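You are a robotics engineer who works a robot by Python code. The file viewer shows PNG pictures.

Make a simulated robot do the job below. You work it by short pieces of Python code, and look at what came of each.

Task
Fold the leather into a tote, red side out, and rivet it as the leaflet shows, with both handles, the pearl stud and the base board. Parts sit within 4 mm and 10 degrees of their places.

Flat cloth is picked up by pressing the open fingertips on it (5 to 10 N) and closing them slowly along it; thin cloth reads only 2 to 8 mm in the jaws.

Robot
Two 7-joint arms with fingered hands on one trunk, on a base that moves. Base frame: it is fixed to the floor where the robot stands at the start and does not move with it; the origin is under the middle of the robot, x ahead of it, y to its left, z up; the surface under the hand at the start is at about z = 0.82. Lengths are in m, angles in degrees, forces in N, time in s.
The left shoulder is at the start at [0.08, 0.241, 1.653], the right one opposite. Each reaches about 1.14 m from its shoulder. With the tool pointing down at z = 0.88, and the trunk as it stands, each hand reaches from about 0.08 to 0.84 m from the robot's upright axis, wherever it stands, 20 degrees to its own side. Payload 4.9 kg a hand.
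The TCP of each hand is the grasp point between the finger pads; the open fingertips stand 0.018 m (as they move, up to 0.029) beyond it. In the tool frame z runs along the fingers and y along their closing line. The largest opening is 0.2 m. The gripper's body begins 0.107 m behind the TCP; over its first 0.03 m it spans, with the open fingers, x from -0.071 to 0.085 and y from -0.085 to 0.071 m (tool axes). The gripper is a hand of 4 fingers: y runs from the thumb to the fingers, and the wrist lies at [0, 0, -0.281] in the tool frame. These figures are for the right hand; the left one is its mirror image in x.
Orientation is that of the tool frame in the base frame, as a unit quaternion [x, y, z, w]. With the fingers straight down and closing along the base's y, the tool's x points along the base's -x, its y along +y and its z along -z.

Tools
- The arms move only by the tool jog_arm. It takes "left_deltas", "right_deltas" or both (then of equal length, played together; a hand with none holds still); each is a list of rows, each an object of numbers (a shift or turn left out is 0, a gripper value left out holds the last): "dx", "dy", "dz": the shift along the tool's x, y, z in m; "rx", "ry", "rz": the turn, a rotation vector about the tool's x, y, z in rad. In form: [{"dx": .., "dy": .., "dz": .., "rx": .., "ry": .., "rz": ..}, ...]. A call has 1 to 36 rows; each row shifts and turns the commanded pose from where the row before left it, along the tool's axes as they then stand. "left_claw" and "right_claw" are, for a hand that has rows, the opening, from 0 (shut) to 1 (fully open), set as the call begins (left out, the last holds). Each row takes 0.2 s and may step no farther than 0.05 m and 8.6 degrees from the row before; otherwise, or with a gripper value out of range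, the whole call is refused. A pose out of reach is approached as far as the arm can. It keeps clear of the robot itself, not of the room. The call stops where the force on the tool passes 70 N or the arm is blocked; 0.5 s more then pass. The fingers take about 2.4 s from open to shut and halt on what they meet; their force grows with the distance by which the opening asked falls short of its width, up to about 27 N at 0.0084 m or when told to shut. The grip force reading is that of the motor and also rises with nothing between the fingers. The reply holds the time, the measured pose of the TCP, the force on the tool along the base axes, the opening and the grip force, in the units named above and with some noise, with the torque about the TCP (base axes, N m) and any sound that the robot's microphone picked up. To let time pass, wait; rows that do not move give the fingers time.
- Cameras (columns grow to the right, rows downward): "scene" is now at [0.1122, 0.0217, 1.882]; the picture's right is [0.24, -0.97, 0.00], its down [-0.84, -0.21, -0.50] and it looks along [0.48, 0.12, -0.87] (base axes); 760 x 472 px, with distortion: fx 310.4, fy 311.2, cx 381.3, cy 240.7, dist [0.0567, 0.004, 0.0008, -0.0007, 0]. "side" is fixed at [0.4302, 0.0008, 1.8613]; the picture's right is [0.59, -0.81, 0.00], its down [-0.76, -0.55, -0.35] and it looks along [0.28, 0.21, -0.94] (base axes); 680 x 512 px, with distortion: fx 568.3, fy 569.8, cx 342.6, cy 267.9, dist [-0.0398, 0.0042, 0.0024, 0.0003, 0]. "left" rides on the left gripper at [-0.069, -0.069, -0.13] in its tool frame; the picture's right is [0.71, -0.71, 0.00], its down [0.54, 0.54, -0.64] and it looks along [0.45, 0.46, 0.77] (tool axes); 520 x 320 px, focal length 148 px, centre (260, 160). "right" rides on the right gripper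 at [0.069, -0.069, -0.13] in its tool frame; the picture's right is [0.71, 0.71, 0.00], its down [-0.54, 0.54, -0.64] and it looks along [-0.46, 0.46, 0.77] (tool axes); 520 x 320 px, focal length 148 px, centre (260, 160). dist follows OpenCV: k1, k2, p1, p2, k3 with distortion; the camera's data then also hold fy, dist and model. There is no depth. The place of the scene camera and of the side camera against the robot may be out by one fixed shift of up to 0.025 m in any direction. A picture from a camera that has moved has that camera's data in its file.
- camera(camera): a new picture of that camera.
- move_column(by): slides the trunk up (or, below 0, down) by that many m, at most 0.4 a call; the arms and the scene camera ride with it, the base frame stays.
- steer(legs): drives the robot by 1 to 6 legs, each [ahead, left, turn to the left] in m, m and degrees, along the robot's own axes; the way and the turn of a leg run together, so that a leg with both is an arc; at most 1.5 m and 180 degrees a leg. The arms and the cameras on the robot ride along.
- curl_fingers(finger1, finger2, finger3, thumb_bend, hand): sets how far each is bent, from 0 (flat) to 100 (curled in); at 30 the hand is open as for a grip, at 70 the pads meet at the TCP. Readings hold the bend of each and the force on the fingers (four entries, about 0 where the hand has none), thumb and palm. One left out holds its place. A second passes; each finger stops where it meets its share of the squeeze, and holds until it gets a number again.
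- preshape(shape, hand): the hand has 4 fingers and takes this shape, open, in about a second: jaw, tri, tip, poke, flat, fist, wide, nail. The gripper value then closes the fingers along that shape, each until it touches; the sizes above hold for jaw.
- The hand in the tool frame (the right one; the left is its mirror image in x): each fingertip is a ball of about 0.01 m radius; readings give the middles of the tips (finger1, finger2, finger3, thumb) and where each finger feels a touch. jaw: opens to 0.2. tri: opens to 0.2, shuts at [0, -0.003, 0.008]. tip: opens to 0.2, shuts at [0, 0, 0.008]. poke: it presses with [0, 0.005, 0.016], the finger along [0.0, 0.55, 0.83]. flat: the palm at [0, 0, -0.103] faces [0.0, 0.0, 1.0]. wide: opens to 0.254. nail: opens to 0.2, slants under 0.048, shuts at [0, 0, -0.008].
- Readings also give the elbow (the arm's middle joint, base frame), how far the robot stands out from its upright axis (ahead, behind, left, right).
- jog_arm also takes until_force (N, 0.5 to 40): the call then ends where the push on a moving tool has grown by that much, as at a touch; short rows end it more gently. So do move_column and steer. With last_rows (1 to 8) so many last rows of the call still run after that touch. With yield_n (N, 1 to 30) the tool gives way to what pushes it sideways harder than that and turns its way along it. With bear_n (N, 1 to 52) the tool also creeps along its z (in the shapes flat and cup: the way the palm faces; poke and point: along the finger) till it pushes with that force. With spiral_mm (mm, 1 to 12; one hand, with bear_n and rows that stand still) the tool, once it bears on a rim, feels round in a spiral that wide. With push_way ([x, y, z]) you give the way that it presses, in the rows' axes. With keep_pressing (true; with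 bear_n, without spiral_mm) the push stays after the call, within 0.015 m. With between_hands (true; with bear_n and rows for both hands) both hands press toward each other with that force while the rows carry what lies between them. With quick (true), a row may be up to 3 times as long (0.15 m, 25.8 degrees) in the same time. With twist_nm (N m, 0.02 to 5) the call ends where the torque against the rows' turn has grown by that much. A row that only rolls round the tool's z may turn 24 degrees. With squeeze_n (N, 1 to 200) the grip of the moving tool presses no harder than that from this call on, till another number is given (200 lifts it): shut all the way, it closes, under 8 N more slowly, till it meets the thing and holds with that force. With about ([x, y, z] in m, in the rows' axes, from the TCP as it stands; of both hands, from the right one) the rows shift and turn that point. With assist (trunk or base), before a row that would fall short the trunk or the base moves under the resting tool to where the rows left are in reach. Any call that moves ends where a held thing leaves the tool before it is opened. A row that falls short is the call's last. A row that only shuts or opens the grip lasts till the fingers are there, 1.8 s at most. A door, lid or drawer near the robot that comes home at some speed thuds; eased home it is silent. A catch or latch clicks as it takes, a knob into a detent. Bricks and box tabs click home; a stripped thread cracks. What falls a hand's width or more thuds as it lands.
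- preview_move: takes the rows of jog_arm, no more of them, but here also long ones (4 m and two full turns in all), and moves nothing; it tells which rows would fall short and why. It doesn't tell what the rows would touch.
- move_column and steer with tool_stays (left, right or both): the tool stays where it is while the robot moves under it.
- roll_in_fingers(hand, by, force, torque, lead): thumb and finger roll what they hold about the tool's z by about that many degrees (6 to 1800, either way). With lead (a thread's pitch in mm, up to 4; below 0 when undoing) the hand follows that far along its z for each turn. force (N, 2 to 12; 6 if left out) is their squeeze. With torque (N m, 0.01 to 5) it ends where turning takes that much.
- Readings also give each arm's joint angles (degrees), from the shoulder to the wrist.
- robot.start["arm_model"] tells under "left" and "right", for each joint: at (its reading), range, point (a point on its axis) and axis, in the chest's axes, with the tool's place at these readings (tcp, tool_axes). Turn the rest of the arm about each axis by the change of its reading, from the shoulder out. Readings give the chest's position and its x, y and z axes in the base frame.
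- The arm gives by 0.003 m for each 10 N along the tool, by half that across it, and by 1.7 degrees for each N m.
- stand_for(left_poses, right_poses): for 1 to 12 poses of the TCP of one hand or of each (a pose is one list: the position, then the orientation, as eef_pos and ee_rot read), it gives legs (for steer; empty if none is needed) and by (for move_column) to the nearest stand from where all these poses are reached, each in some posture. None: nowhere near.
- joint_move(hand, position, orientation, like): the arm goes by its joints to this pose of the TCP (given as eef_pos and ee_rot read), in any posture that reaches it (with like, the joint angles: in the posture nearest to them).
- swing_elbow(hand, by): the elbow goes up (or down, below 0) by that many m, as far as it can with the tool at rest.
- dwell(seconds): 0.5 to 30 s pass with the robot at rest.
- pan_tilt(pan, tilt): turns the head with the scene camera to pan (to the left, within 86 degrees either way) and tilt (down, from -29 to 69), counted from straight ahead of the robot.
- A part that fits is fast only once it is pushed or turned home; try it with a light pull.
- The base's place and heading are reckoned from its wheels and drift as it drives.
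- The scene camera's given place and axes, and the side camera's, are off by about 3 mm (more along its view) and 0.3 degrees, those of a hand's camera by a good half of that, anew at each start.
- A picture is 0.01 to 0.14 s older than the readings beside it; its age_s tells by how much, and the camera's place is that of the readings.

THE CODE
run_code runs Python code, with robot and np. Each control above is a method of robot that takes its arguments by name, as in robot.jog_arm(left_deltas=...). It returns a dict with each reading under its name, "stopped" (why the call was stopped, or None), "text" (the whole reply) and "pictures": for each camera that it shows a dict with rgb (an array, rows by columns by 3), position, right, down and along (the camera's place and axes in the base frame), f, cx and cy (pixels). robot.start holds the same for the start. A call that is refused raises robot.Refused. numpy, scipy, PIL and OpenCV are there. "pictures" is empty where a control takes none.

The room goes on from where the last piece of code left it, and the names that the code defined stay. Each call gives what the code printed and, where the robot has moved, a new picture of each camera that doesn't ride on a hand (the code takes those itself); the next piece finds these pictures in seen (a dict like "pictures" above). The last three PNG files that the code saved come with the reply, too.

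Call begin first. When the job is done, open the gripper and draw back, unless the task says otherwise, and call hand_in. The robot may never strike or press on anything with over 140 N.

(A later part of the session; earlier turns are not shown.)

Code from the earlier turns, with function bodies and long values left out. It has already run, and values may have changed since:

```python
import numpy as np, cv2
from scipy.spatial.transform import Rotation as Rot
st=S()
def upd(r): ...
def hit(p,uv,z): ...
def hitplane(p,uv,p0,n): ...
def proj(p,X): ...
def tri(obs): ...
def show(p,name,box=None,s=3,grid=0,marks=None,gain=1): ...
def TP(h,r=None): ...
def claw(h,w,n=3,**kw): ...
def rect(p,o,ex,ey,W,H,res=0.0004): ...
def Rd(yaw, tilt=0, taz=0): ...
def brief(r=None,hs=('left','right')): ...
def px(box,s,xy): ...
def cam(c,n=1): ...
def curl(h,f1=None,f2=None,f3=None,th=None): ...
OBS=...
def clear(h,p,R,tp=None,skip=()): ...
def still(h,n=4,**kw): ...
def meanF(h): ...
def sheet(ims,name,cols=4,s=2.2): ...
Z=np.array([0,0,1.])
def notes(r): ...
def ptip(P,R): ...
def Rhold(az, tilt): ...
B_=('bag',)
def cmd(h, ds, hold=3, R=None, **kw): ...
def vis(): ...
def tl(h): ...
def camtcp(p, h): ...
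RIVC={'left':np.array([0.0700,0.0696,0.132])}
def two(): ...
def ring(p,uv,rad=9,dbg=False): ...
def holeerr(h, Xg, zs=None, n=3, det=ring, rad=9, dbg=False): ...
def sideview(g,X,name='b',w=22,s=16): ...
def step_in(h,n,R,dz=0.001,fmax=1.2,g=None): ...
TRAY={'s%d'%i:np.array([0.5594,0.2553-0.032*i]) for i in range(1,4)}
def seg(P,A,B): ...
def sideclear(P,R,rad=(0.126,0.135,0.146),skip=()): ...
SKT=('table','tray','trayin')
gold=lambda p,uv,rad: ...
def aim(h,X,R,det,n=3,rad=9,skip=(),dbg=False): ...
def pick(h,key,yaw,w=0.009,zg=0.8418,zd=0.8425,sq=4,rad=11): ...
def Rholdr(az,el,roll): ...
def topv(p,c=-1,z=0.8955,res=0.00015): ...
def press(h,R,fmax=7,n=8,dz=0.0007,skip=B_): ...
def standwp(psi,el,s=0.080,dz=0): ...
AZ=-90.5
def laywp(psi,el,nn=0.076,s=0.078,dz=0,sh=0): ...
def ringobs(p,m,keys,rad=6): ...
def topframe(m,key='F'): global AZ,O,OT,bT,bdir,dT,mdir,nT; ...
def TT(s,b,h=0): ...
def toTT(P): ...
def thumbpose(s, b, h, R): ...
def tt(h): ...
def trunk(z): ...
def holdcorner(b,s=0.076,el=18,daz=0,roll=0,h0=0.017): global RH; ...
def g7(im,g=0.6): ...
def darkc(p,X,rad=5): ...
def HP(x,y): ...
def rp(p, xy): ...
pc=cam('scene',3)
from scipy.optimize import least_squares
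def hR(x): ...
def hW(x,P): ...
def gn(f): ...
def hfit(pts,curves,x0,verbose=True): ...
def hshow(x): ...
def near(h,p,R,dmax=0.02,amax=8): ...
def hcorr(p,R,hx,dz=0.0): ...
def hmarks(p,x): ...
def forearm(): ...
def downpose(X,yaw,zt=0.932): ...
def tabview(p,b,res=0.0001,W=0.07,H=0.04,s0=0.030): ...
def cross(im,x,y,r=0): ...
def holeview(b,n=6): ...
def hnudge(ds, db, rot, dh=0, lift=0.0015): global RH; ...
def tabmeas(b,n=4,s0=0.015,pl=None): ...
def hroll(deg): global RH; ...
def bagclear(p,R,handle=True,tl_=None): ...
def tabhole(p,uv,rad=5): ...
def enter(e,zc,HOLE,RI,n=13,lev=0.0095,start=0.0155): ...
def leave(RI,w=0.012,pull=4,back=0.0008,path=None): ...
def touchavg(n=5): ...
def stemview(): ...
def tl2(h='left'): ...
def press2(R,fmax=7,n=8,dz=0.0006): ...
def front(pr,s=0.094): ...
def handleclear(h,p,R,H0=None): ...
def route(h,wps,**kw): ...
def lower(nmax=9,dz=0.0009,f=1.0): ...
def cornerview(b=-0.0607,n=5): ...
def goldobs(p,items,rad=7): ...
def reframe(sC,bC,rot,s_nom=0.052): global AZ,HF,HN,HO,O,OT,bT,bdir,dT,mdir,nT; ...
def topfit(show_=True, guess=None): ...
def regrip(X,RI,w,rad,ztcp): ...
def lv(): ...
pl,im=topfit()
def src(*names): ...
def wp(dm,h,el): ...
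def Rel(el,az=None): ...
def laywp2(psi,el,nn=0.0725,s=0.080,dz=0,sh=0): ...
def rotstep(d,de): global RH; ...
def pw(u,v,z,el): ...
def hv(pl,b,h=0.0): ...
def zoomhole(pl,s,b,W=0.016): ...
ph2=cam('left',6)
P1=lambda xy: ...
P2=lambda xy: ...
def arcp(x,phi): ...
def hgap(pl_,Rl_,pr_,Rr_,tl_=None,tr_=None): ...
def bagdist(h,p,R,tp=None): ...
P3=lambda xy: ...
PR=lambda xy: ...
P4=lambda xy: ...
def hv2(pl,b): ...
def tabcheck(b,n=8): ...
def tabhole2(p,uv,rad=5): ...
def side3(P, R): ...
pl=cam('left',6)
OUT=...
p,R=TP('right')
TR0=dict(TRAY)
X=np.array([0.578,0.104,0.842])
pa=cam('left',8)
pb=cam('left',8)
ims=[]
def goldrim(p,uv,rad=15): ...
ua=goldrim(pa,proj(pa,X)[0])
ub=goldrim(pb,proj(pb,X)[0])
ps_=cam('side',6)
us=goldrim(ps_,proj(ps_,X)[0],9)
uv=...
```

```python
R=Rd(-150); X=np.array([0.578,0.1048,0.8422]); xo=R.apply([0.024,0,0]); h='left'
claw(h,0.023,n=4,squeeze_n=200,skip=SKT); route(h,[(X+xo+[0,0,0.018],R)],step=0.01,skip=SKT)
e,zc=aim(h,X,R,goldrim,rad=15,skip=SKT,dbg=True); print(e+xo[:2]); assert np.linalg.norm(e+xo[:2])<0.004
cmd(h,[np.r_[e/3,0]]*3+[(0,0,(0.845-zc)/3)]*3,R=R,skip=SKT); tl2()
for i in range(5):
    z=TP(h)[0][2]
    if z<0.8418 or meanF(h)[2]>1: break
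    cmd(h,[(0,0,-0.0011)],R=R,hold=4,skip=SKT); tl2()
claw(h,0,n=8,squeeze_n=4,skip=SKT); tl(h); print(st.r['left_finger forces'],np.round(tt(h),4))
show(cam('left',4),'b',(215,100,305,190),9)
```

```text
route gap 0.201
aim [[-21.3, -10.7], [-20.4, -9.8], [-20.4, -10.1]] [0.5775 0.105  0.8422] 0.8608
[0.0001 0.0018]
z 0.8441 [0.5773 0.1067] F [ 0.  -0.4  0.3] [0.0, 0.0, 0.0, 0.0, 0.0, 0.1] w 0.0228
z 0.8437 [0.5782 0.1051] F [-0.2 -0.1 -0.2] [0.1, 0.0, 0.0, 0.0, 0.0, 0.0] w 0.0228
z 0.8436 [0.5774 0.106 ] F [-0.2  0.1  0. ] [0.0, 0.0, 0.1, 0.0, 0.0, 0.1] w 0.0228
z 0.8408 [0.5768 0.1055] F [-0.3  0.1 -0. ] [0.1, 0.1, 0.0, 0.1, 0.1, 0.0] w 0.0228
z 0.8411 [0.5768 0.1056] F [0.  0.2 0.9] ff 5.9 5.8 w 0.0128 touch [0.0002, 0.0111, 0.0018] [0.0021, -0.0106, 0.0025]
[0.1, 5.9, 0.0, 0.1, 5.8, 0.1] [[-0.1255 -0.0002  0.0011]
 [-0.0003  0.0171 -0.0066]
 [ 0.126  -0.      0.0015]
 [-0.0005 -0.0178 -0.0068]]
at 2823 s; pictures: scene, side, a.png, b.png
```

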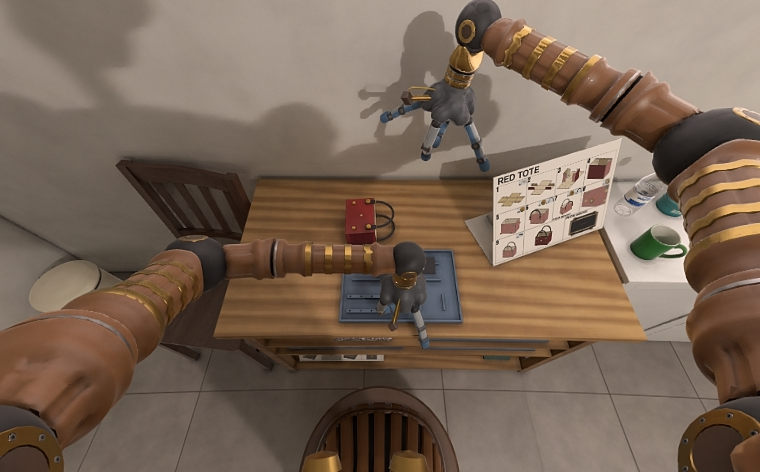

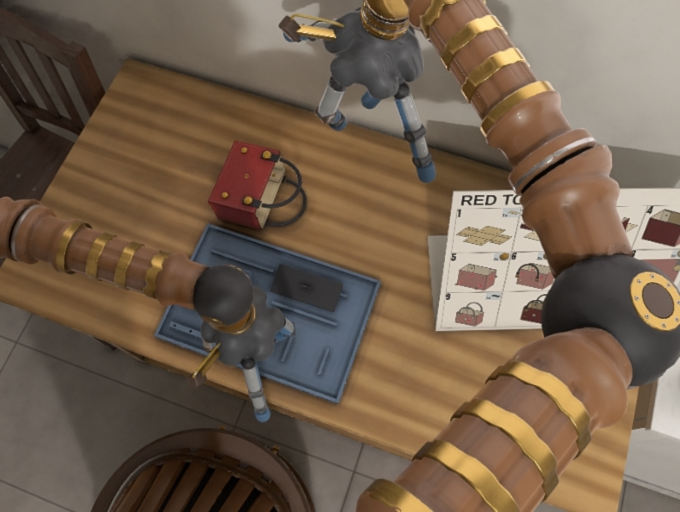

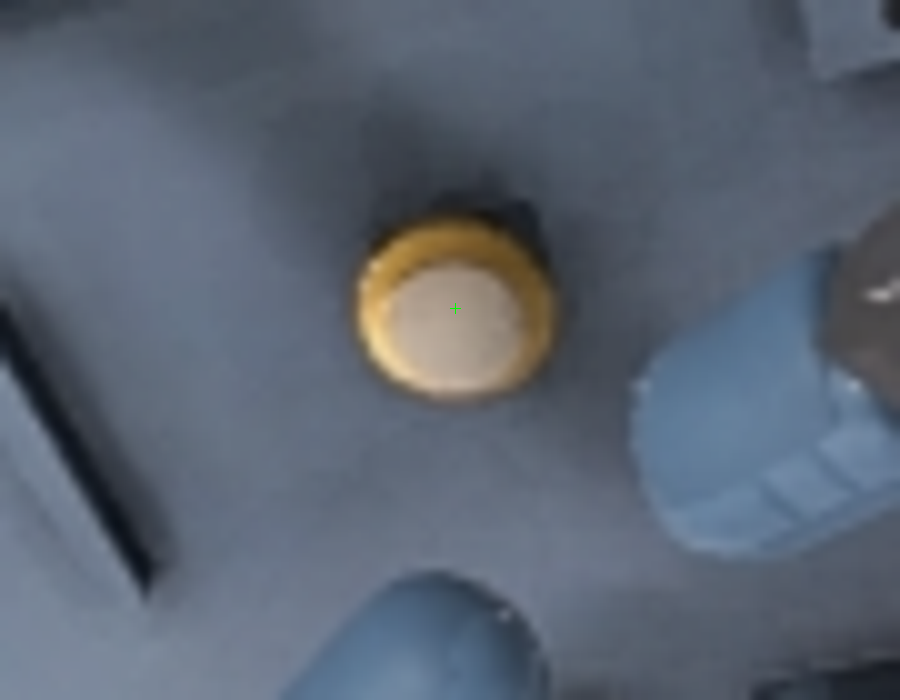

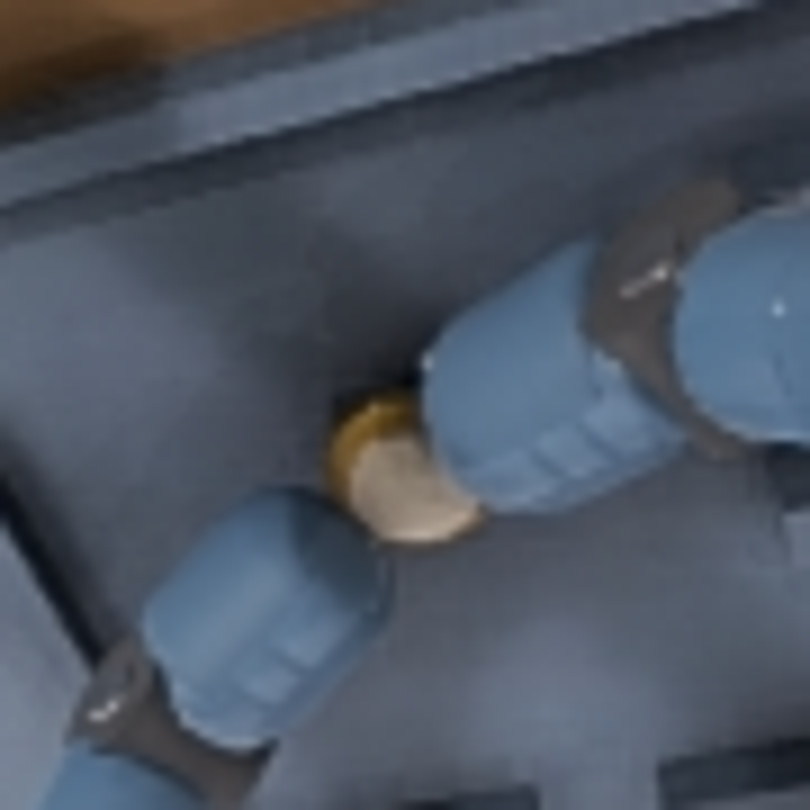

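```python
def tz(h,n=4):
    v=[]
    for i in range(n):
        still(h,1,skip=SKT+B_); T=st.r[h+'_touch']; v.append(np.r_[T[1],T[3]])
    return np.mean(v,0).round(4)
for k in range(3):
    claw(h,0.023,n=5,skip=SKT); z=TP(h)[0][2]
    cmd(h,[np.r_[R.apply([0.0005,0,0])[:2]*(k==0),(0.8392-z)*0.9]],R=R,hold=4,skip=SKT)
    claw(h,0,n=8,squeeze_n=4,skip=SKT); tl(h); T=tz(h); print(T)
    if -0.0012<(T[2]+T[5])/2<0.0008: break
```

```text
z 0.8398 [0.5778 0.1055] F [-0.1  0.   0.8] ff 3.5 3.7 w 0.0157 touch [-0.0017, 0.0107, -0.0003] [0.0018, -0.0106, 0.0007]
[-0.0008  0.0112  0.0002  0.0012 -0.0111  0.0002]
at 2830 s; pictures: scene, side
```

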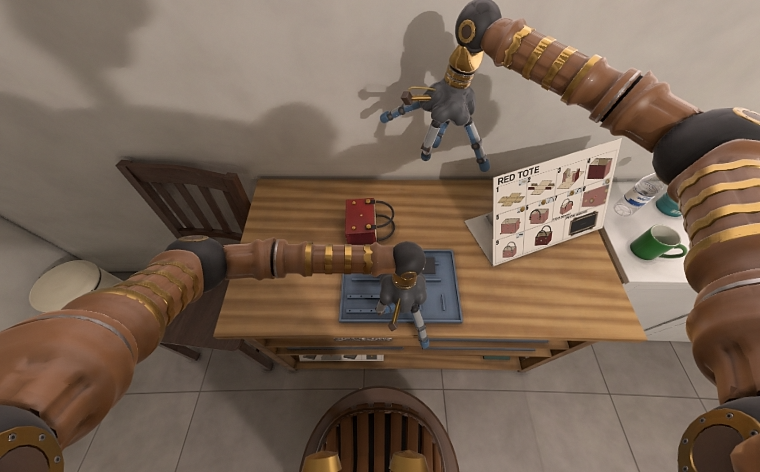

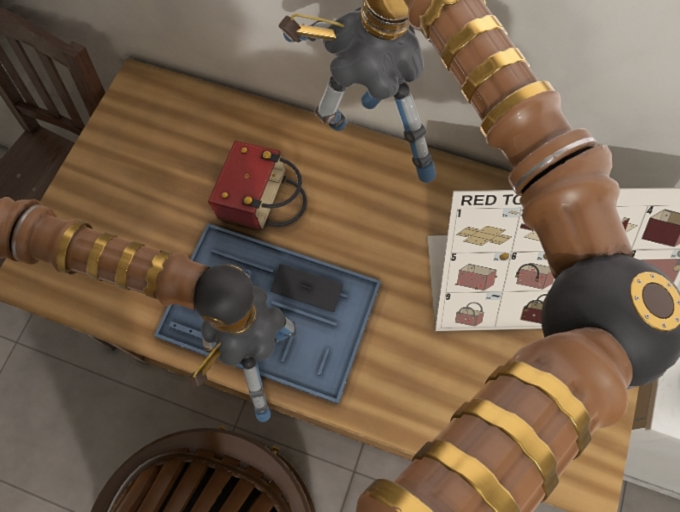

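```python
cmd(h,[(0,0,0.003)]*4+[(0,0,0.012)]*2,R=R,skip=SKT); tl(h); TRAY.pop('pearl'); ima=cam('left',4)['rgb'][100:190,215:305]
HOLE=TT(0.052,0,0.0003); pc_,Rc_=downpose(HOLE,-60,0.945); print(pc_,bagclear(pc_,Rc_))
route(h,[((0.60,0.16,0.93),Rd(-135)),((0.68,0.26,0.965),Rd(-95)),((0.80,0.31,0.965),Rd(-65)),(pc_,Rc_)],step=0.015,ang=4,skip=B_+SKT); tl(h)
pl=cam('left',8); im=g7(rect(pl,TT(0.0,-0.075,0.0),dT,bT,0.10,0.15,0.00016),0.7); show(cross(im,0.052/0.00016,0.075/0.00016),'a',s=1)
uv=ring(pl,proj(pl,HOLE)[0],8); Hh=hitplane(pl,uv,HOLE,nT) if False else hit(pl,uv,HOLE[2])[0]; print(Hh,toTT(Hh)); sheet([ima,pl['rgb'][100:190,215:305]],'b',cols=2,s=6)
```

```text
z 0.8754 [0.5785 0.105 ] F [0.1 0.2 0.6] ff 3.4 3.2 w 0.0147 touch [-0.0017, 0.0114, 0.0017] [0.0008, -0.0101, 0.0014]
[0.8849 0.3258 0.945 ] [np.float64(0.034), np.float64(0.155)]
route gap 0.126
  >>stopped in row 9 (left hand): the held thing left the tool; the commanded pose is now the measured one
Traceback (most recent call last):
  File "code360", line 4, in <module>
    route(h,[((0.60,0.16,0.93),Rd(-135)),((0.68,0.26,0.965),Rd(-95)),((0.80,0.31,0.965),Rd(-65)),(pc_,Rc_)],step=0.015,ang=4,skip=B_+SKT); tl(h)
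    ~~~~~^^^^^^^^^^^^^^^^^^^^^^^^^^^^^^^^^^^^^^^^^^^^^^^^^^^^^^^^^^^^^^^^^^^^^^^^^^^^^^^^^^^^^^^^^^^^^^^^^^^^^^^^^^^^^^^^^^^^^^^^^^^^^^^^
  File "code263", line 6, in route
    if d>0.005 or r.get('stopped'): raise Exception('route ended %.4f short; %s'%(d,r.get('stopped')))
                                    ^^^^^^^^^^^^^^^^^^^^^^^^^^^^^^^^^^^^^^^^^^^^^^^^^^^^^^^^^^^^^^^^^^
Exception: route ended 0.3197 short; stopped in row 9 (left hand): the held thing left the tool; the commanded pose is now the measured one
at 2834 s; pictures: scene, side
```

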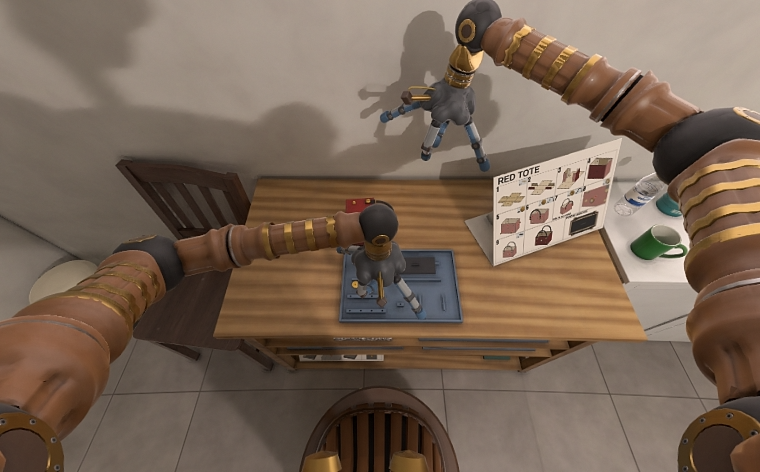

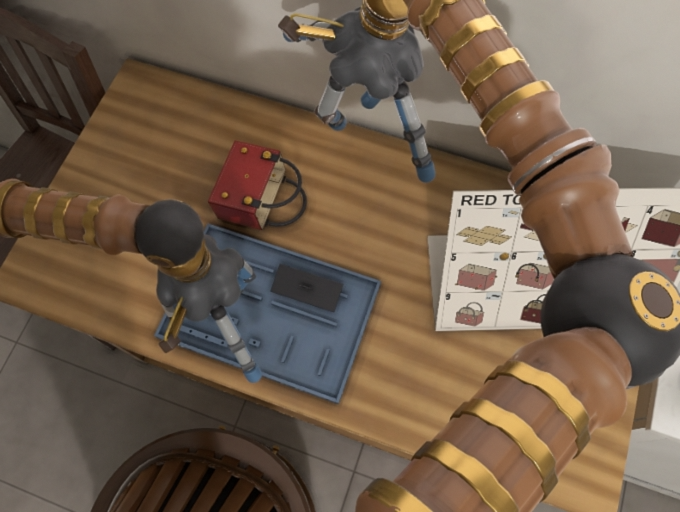

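```python
print([l for l in st.r['text'].split('\n') if 'heard' in l or 'stopped' in l]); r=robot.dwell(seconds=2); upd(r); notes(r); brief(hs='left')
pl=cam('left',6); show(pl,'a',s=2.5); sc=cam('scene',4); show(sc,'b',(330,240,410,320),10); sheet([ima],'c',cols=1,s=6)
```

```text
['stopped in row 9 (left hand): the held thing left the tool; the commanded pose is now the measured one']
t=2835.5 stopped=None
 left p=[0.6062 0.1698 0.9336] z=[-0.002 -0.001 -1.   ] y=[ 0.756 -0.655 -0.001] F=[-0.3 -0.2 -0.5] w=0.0002 gf=3.7 ff=[0.0, 0.0, 0.1, 0.1, 0.0, 0.0] J=[  35   51 -105  113   49  -94   41]
at 2836 s; pictures: scene, side, a.png, b.png, c.png
```

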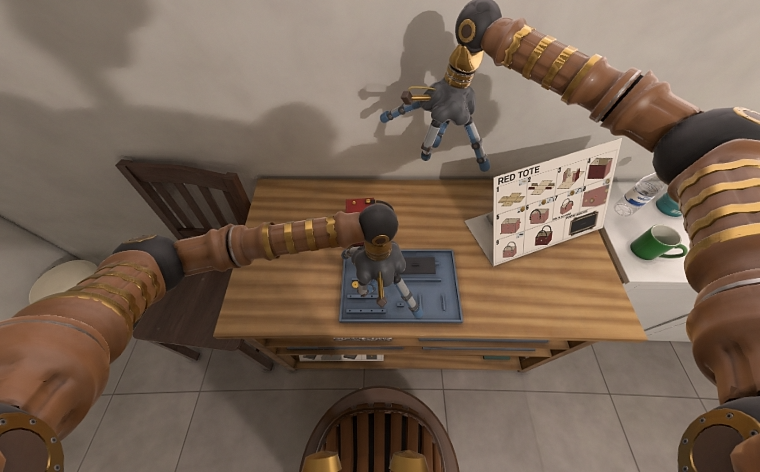

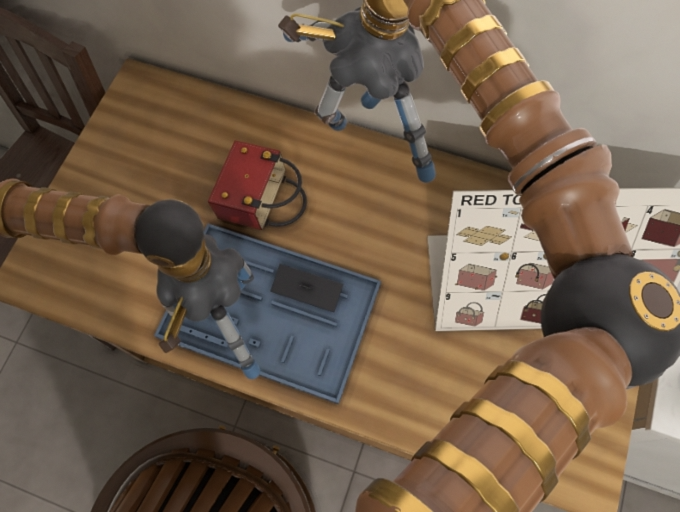

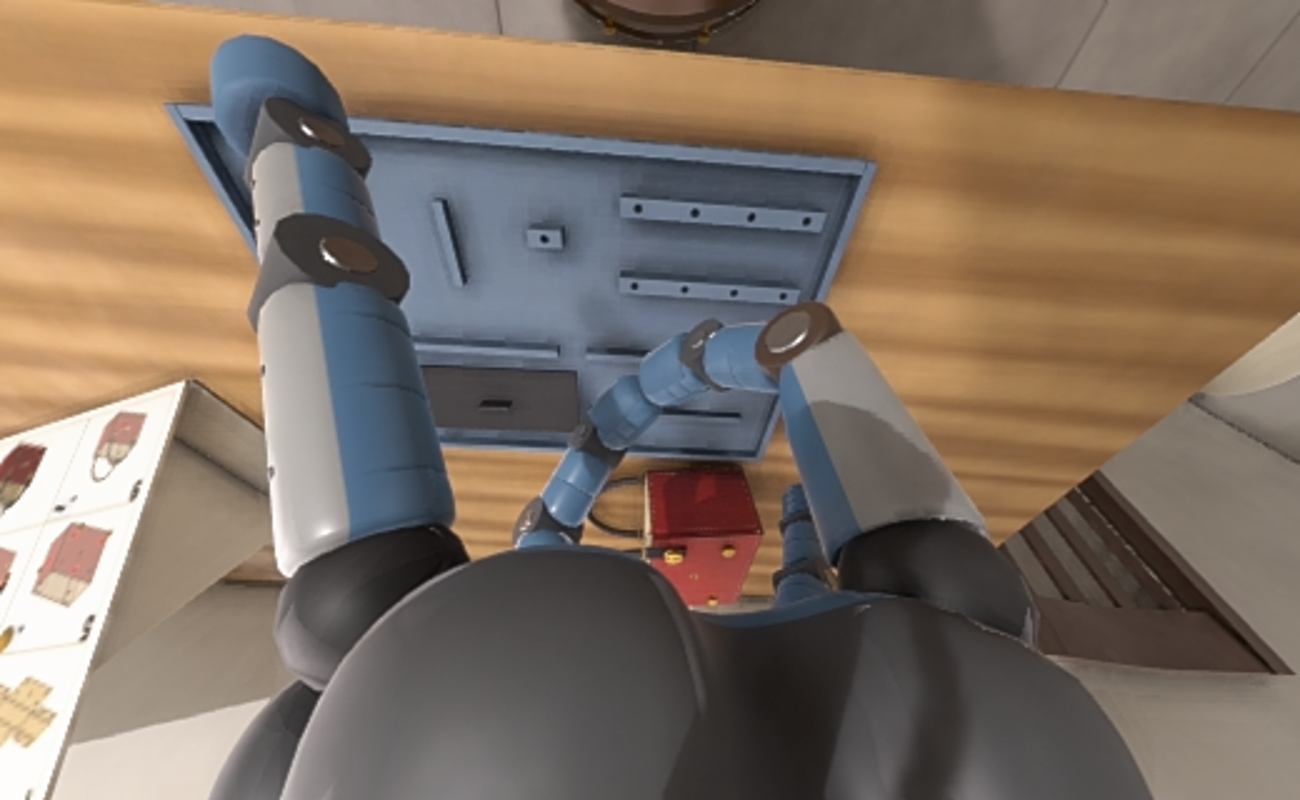

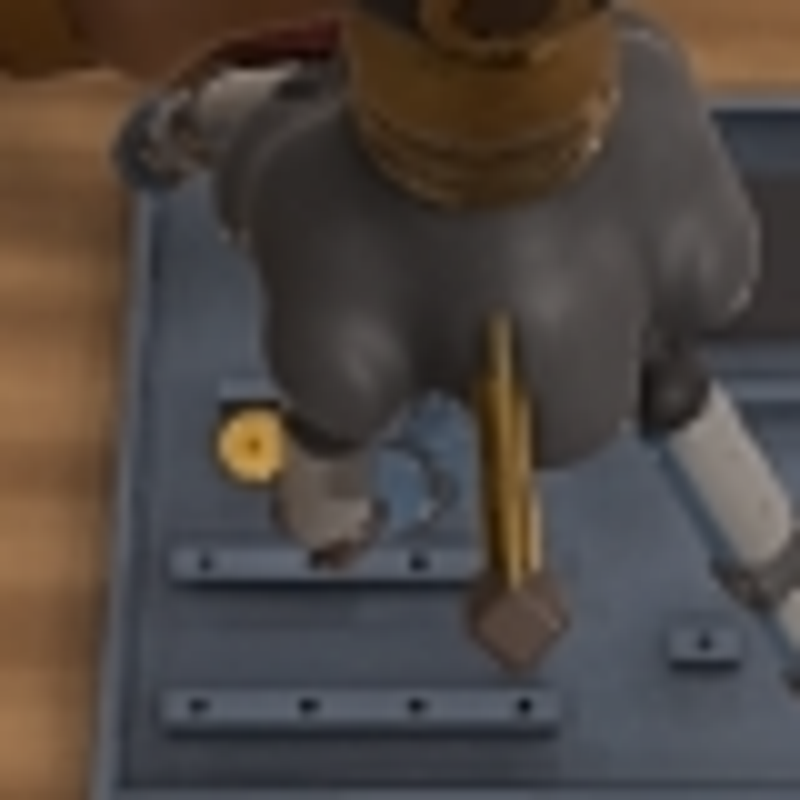

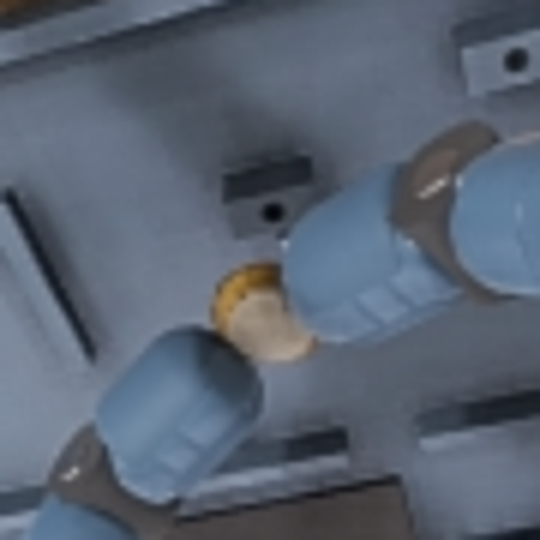

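```python
print(hit(sc,px((330,240,410,320),10,(253,445)),0.833))
claw('left',0.03,n=4,squeeze_n=200,skip=SKT)
X=np.array([0.648,0.243,0.833])
route('left',[((0.64,0.23,0.92),Rd(-131)),((0.675,0.268,0.885),Rd(-131))],step=0.02,skip=SKT); pa=cam('left',8)
route('left',[((0.655,0.25,0.895),Rd(-90)),((0.625,0.262,0.88),Rd(-45))],step=0.02,skip=SKT); pb=cam('left',8)
route('left',[((0.60,0.20,0.88),Rd(-45))],step=0.02,skip=SKT); pc=cam('left',8)
ims=[]
for p_ in (pa,pb,pc):
    uv=proj(p_,X)[0]; x,y=int(uv[0]),int(uv[1]); ims.append(p_['rgb'][y-22:y+23,x-22:x+23]); print(x-22,y-22,uv,p_['position'])
sheet(ims,'a',cols=3,s=10)
```

```text
[[0.65   0.2534 0.833 ]]
route gap 0.205
Traceback (most recent call last):
  File "code362", line 5, in <module>
    route('left',[((0.64,0.23,0.92),Rd(-131)),((0.675,0.268,0.885),Rd(-131))],step=0.02,skip=SKT); pa=cam('left',8)
    ~~~~~^^^^^^^^^^^^^^^^^^^^^^^^^^^^^^^^^^^^^^^^^^^^^^^^^^^^^^^^^^^^^^^^^^^^^^^^^^^^^^^^^^^^^^^^
  File "code263", line 5, in route
    r=_route(h,wps,**kw); p,_=TP(h); d=np.linalg.norm(p-np.array(wps[-1][0]))
  File "code194", line 13, in route
    return play(h,path_rows(h,[(np.array(a,float),b) for a,b in wps],step=step,ang=ang)+[dict(dx=0)]*2,skip=skip,**kw)
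Clash: left row 2/10: bag 0.0054 at [0.6231 0.1999 0.9268]
at 2837 s; pictures: scene, side
```

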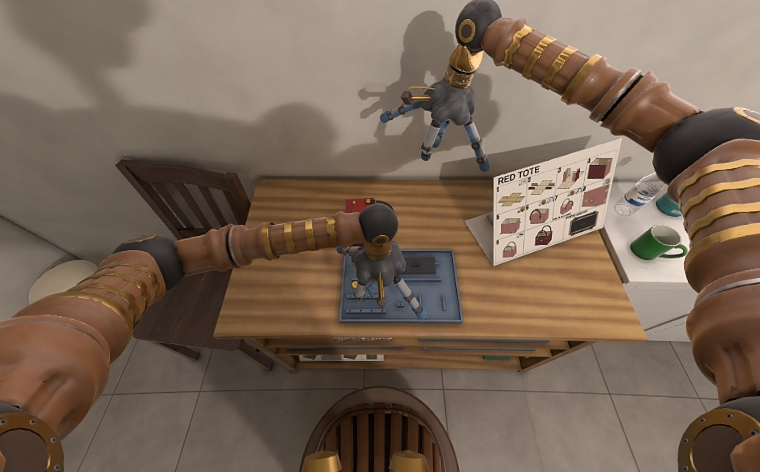

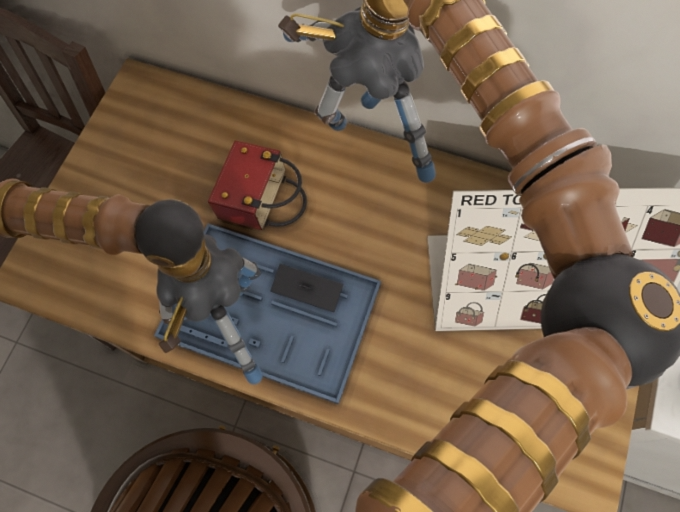

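```python
OBS['bag']=((0.860,0.198,0.866),Rot.identity(),(0.078,0.085,0.048))
X=np.array([0.648,0.250,0.833])
route('left',[((0.63,0.24,0.92),Rd(-115)),((0.665,0.28,0.885),Rd(-110))],step=0.02,skip=SKT); pa=cam('left',8)
route('left',[((0.64,0.28,0.89),Rd(-85)),((0.62,0.275,0.885),Rd(-70))],step=0.02,skip=SKT); pb=cam('left',8)
route('left',[((0.59,0.22,0.885),Rd(-70))],step=0.02,skip=SKT); pc=cam('left',8)
ims=[]
for p_ in (pa,pb,pc):
    uv=proj(p_,X)[0]; x,y=int(uv[0]),int(uv[1]); ims.append(p_['rgb'][y-22:y+23,x-22:x+23]); print(x-22,y-22,uv,p_['position'])
sheet(ims,'a',cols=3,s=10)
show(g7(rect(pb,(0.70,0.30,0.833),(0,-1,0),(-1,0,0),0.12,0.12,0.00016),0.7),'b',s=1)
```

```text
route gap 0.207
route gap 0.234
route gap 0.246
222 86 [244.0667 108.8632] [0.5764 0.2375 1.0168]
211 99 [233.5047 121.2283] [0.5796 0.1837 1.0186]
212 135 [234.353  157.8843] [0.547  0.1298 1.019 ]
at 2842 s; pictures: scene, side, a.png, b.png
```

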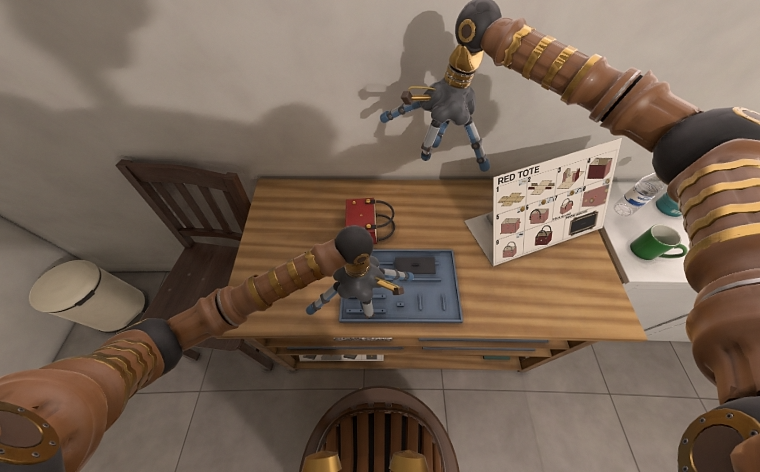

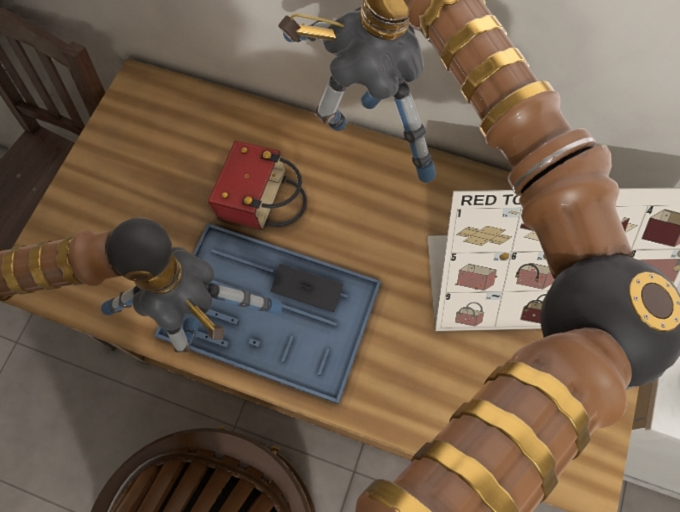

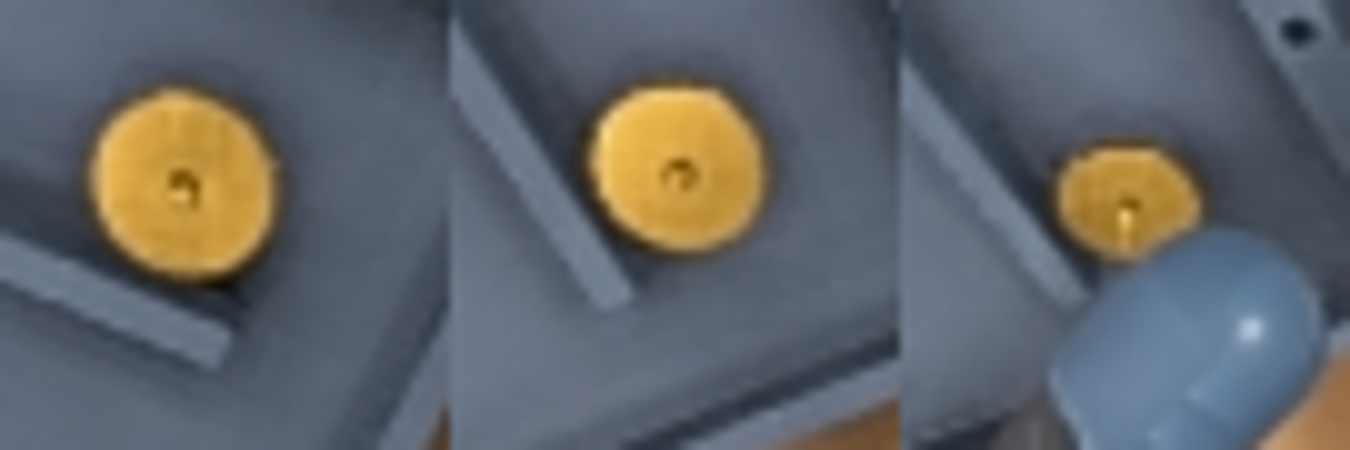

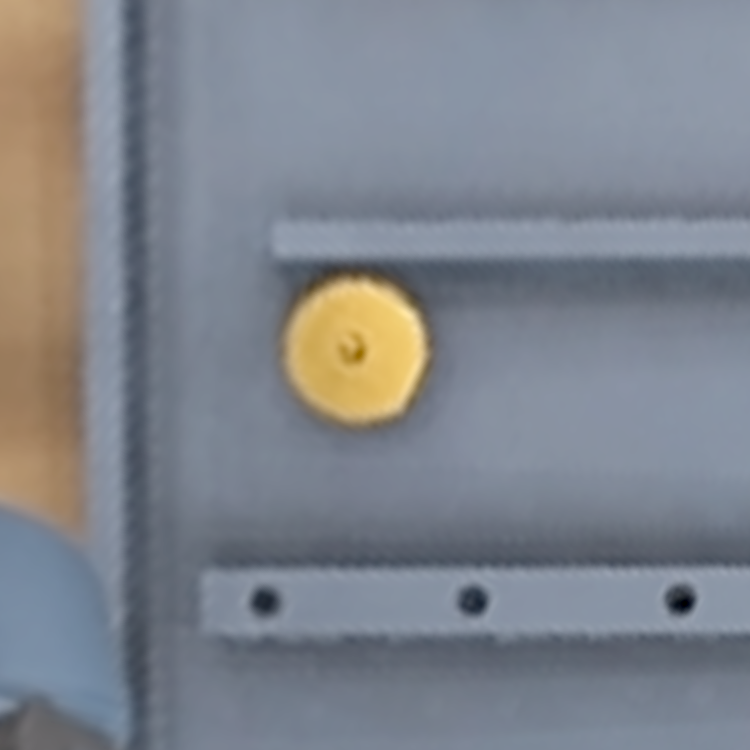

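```python
def goldcontour(p,uv,rad=14):
    x0,y0=int(round(uv[0])),int(round(uv[1])); k=6
    I=p['rgb'][y0-rad:y0+rad+1,x0-rad:x0+rad+1].astype(np.float32); I=cv2.resize(I,None,fx=k,fy=k,interpolation=cv2.INTER_CUBIC)
    R_=I[...,0]; th=(np.percentile(R_,92)+np.percentile(R_,25))/2; M=((R_>th)&(I[...,0]>I[...,2]+15)).astype(np.uint8); M=cv2.morphologyEx(M,cv2.MORPH_CLOSE,np.ones((9,9),np.uint8))
    cs,_=cv2.findContours(M,cv2.RETR_EXTERNAL,cv2.CHAIN_APPROX_NONE); c=max(cs,key=cv2.contourArea)[::8,0].astype(float)
    return np.array([x0-rad,y0-rad])+(c+0.5)/k-0.5
X=np.array([0.644,0.243,0.833]); V=[(p_,goldcontour(p_,proj(p_,X)[0])) for p_ in (pa,pb,pc)]
V[2]=(pc,np.array([q for q in V[2][1] if (q[0]-212)+(q[1]-135)<48]))
def discres(x):
    n=np.array([x[3],x[4],1.]); n/=np.linalg.norm(n); r=[]
    for p_,C in V:
        for q in C:
            d=hit(p_,q,0.8)[0]-p_['position']; t=((x[:3]-p_['position'])@n)/(d@n); r.append(np.linalg.norm(p_['position']+t*d-x[:3])-x[5])
    return np.array(r)*1000
s=least_squares(discres,np.r_[X,-0.2,0,0.0115],x_scale=[1e-3]*3+[0.03]*2+[1e-3],loss='soft_l1',f_scale=0.3); SX=s.x; SN=np.array([SX[3],SX[4],1.]); SN/=np.linalg.norm(SN); print(SX.round(4),SN.round(3),np.degrees(np.arccos(SN[2])),np.std(s.fun))
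T_=tri([(pa,np.array([222,86])+(np.array([183,197])+0.5)/10-0.5),(pb,np.array([211,99])+(np.array([678-450,181])+0.5)/10-0.5),(pc,np.array([212,135])+(np.array([1126-900,243])+0.5)/10-0.5)]); print(T_, T_[0]-SX[:3])
```

```text
[ 0.6438  0.2429  0.8348 -0.0446  0.0162  0.0107] [-0.045  0.016  0.999] 2.7148553883291355 0.4580828035679262
(array([0.6412, 0.2421, 0.8459]), [1.0027888504027043, 1.6598795806470021, 0.7787739511580791]) [-0.0027 -0.0008  0.0111]
at 2842 s; pictures: none, as the robot has not moved
```

```python
route('left',[((0.59,0.35,0.94),Rd(-70,5,0)),((0.58,0.56,0.99),Rd(-70,12,0))],step=0.03,skip=SKT)
claw('right',0.029,n=4,squeeze_n=200)
RP=Rd(-10,5,-10); print(RP.apply([1,0,0]).round(2),RP.apply([0,0,1]).round(3),np.round(tt('right'),4),st.r['right_bend'])
route('right',[((0.78,0.10,1.10),Rd(-90)),((0.68,0.17,1.02),Rd(-30)),((0.63,0.23,0.96),RP)],step=0.03); brief(hs='right')
curl('right',f3=24); print(st.r['right_bend'],np.round(tt('right'),4))
G=np.r_[SX[:2],0.8375]; PG=ptip(G,RP); print([(PG+RP.apply(t)).round(4) for t in tt('right')],bagdist('right',PG,RP))
print(RIVC)
```

```text
route gap 0.262
[-0.98  0.17 -0.09] [ 0.086 -0.015 -0.996] [[ 0.1464 -0.0003 -0.0134]
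 [ 0.0004  0.0243  0.0088]
 [-0.1459 -0.0006 -0.0123]
 [ 0.     -0.0249  0.0081]] [0.0, 65.0, 0.0, 64.0]
route gap 0.110
t=2851.7 stopped=None
 right p=[0.6314 0.2293 0.9604] z=[ 0.088 -0.019 -0.996] y=[ 0.176  0.984 -0.003] F=[-0.2  0.4 -0.1] w=0.0286 gf=0.1 ff=[0.1, 0.0, 0.0, 0.0, 0.0, 0.0] J=[  18   72 -112  110   60  -78   20]
[0.0, 64.0, 16.0, 64.0] [[ 0.1464 -0.0003 -0.0134]
 [ 0.0004  0.0243  0.0088]
 [-0.1298 -0.     -0.0009]
 [ 0.     -0.0249  0.0081]]
[array([0.4983, 0.2682, 0.8461]), array([0.6477, 0.2669, 0.8367]), array([0.7704, 0.2206, 0.8577]), array([0.6395, 0.2183, 0.8374])] (0.005, [-0.13, 0.0, -0.001])
{'left': array([0.07  , 0.0696, 0.132 ])}
at 2853 s; pictures: scene, side
```

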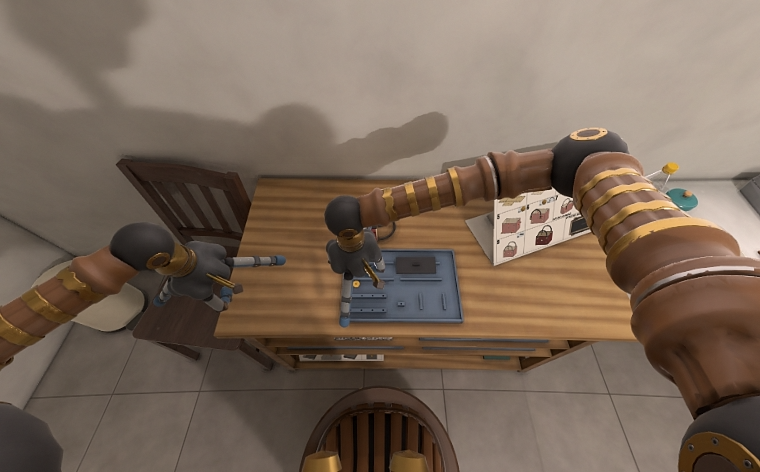

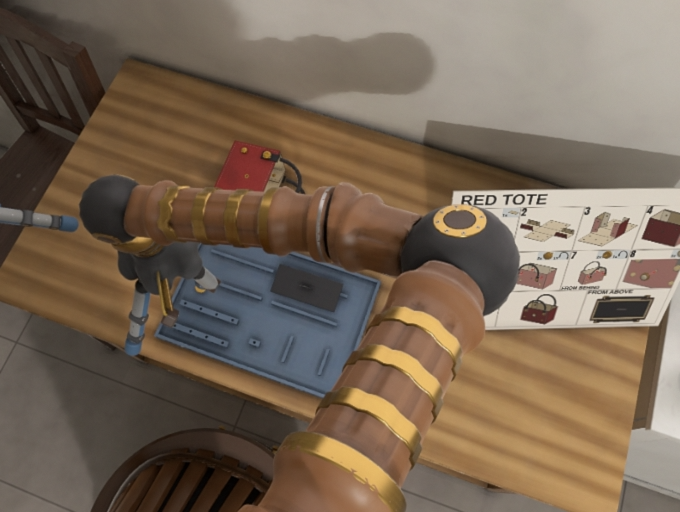

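```python
for i in range(3):
    curl('right',f3=24)
    if st.r['right_bend'][2]>=23: break
print(st.r['right_bend'],np.round(tt('right'),4),[(PG+RP.apply(t)).round(4) for t in tt('right')],bagdist('right',PG,RP))
route('right',[(PG+[-0.006,0,0.06],RP),(PG+[-0.003,0,0.022],RP)],step=0.012,skip=SKT+B_); tl2('right')
pr=cam('right',6); uv=proj(pr,SX[:3])[0]; C=goldcontour(pr,uv); cen=np.array([hit(pr,q,SX[2])[0] for q in C]); print(cen.min(0),cen.max(0),(cen.min(0)+cen.max(0))/2)
show(pr,'a',(uv[0]-45,uv[1]-35,uv[0]+45,uv[1]+55),10,marks=[uv])
```

```text
[0.0, 64.0, 24.0, 64.0] [[ 0.1464 -0.0003 -0.0134]
 [ 0.0004  0.0243  0.0088]
 [-0.1185  0.      0.003 ]
 [ 0.     -0.0249  0.0081]] [array([0.4983, 0.2682, 0.8461]), array([0.6477, 0.2669, 0.8367]), array([0.7597, 0.2224, 0.8528]), array([0.6395, 0.2183, 0.8374])] (0.0157, [-0.118, 0.0, 0.003])
route gap 0.098
z 0.8661 [0.64   0.2445] F [-0.1 -0.5 -0.2] [0.0, 0.0, 0.0, 0.0, 0.1, 0.0] w 0.1348
[0.6317 0.231  0.8348] [0.6535 0.2528 0.8348] [0.6426 0.2419 0.8348]
at 2856 s; pictures: scene, side, a.png
```

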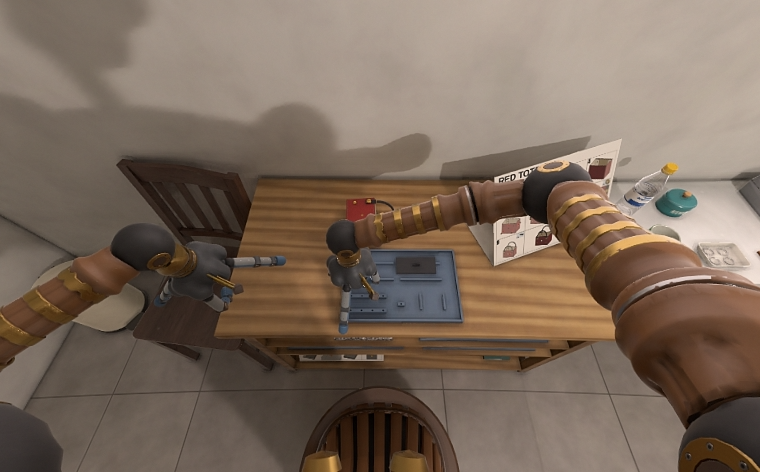

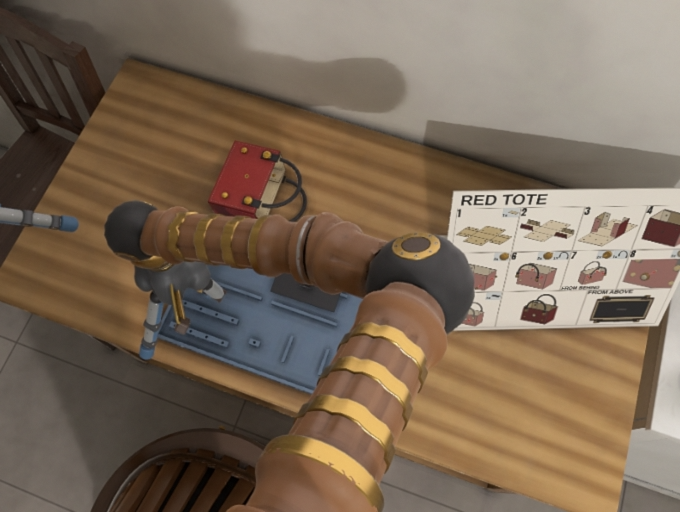

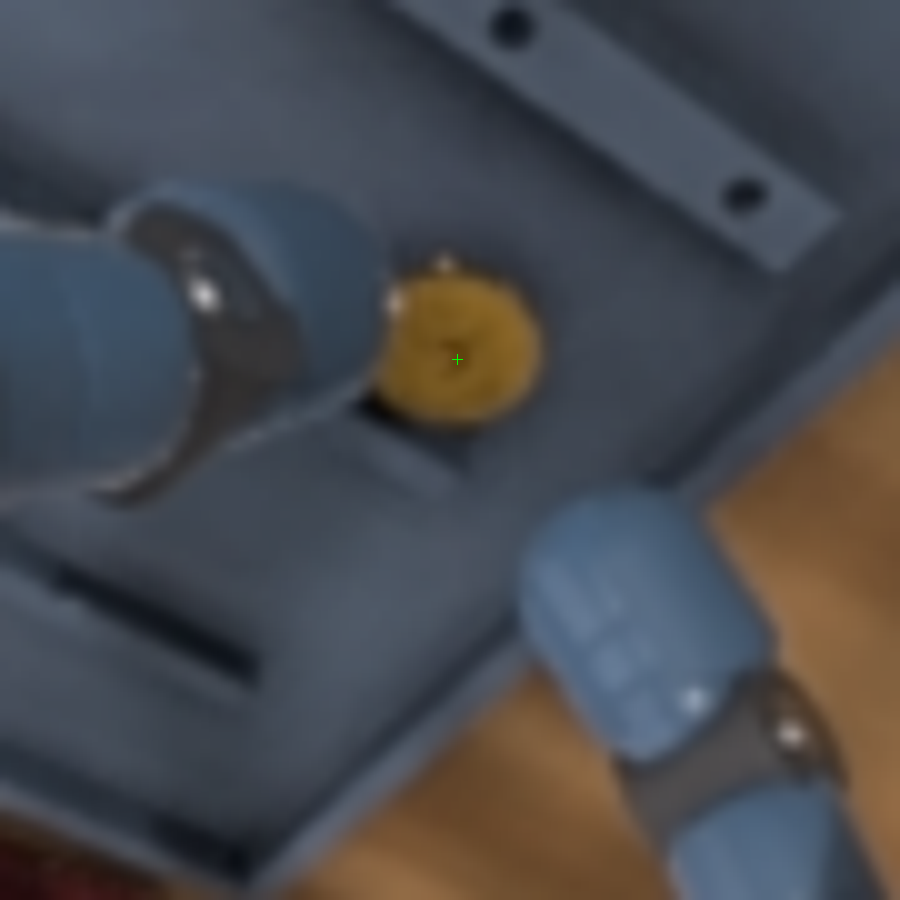

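```python
G=np.array([0.6432,0.2424,0.8378]); PG=ptip(G,RP); h='right'; SK3=SKT+B_
p,_=TP(h); cmd(h,[(PG+Z*0.008-p)/3]*3,R=RP,skip=SK3); tl2(h)
for i in range(10):
    p,_=TP(h)
    if p[2]<PG[2]+0.0005 or meanF(h)[2]>0.9 or max(st.r['right_finger forces'])>0.5: break
    cmd(h,[np.r_[(PG-p)[:2]*0.4,-0.0013]],R=RP,hold=4,skip=SK3); tl2(h)
print(PG); pr=cam('right',6); uv=proj(pr,SX[:3])[0]; show(pr,'a',(uv[0]-45,uv[1]-40,uv[0]+45,uv[1]+45),10,marks=[uv])
```

```text
z 0.8551 [0.6436 0.2423] F [ 0.2 -0.6  0.2] [0.0, 0.0, 0.0, 0.0, 0.0, 0.1] w 0.1348
z 0.8535 [0.6418 0.243 ] F [-0.4  0.  -0.1] [0.1, 0.1, 0.0, 0.0, 0.0, 0.1] w 0.1348
z 0.8520 [0.6416 0.2423] F [ 0.1 -0.1 -0.1] [0.0, 0.0, 0.1, 0.1, 0.0, 0.0] w 0.1348
z 0.8498 [0.6442 0.2422] F [-0.1 -0.1 -0.2] [0.1, 0.0, 0.0, 0.0, 0.0, 0.0] w 0.1348
z 0.8495 [0.6422 0.2421] F [-0.3  0.1 -0.2] [0.1, 0.0, 0.0, 0.0, 0.0, 0.0] w 0.1348
z 0.8477 [0.641  0.2433] F [ 0.6 -0.2 -0.2] [0.0, 0.0, 0.0, 0.0, 0.0, 0.1] w 0.1348
z 0.8471 [0.6442 0.2428] F [-0.1  0.2  0.1] [0.1, 0.0, 0.1, 0.0, 0.0, 0.0] w 0.1348
z 0.8459 [0.6418 0.2426] F [ 0.1 -0.4  1.7] [0.0, 0.0, 0.0, 0.0, 1.9, 0.1] w 0.1347
[0.6425 0.2425 0.8458]
at 2865 s; pictures: scene, side, a.png
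```

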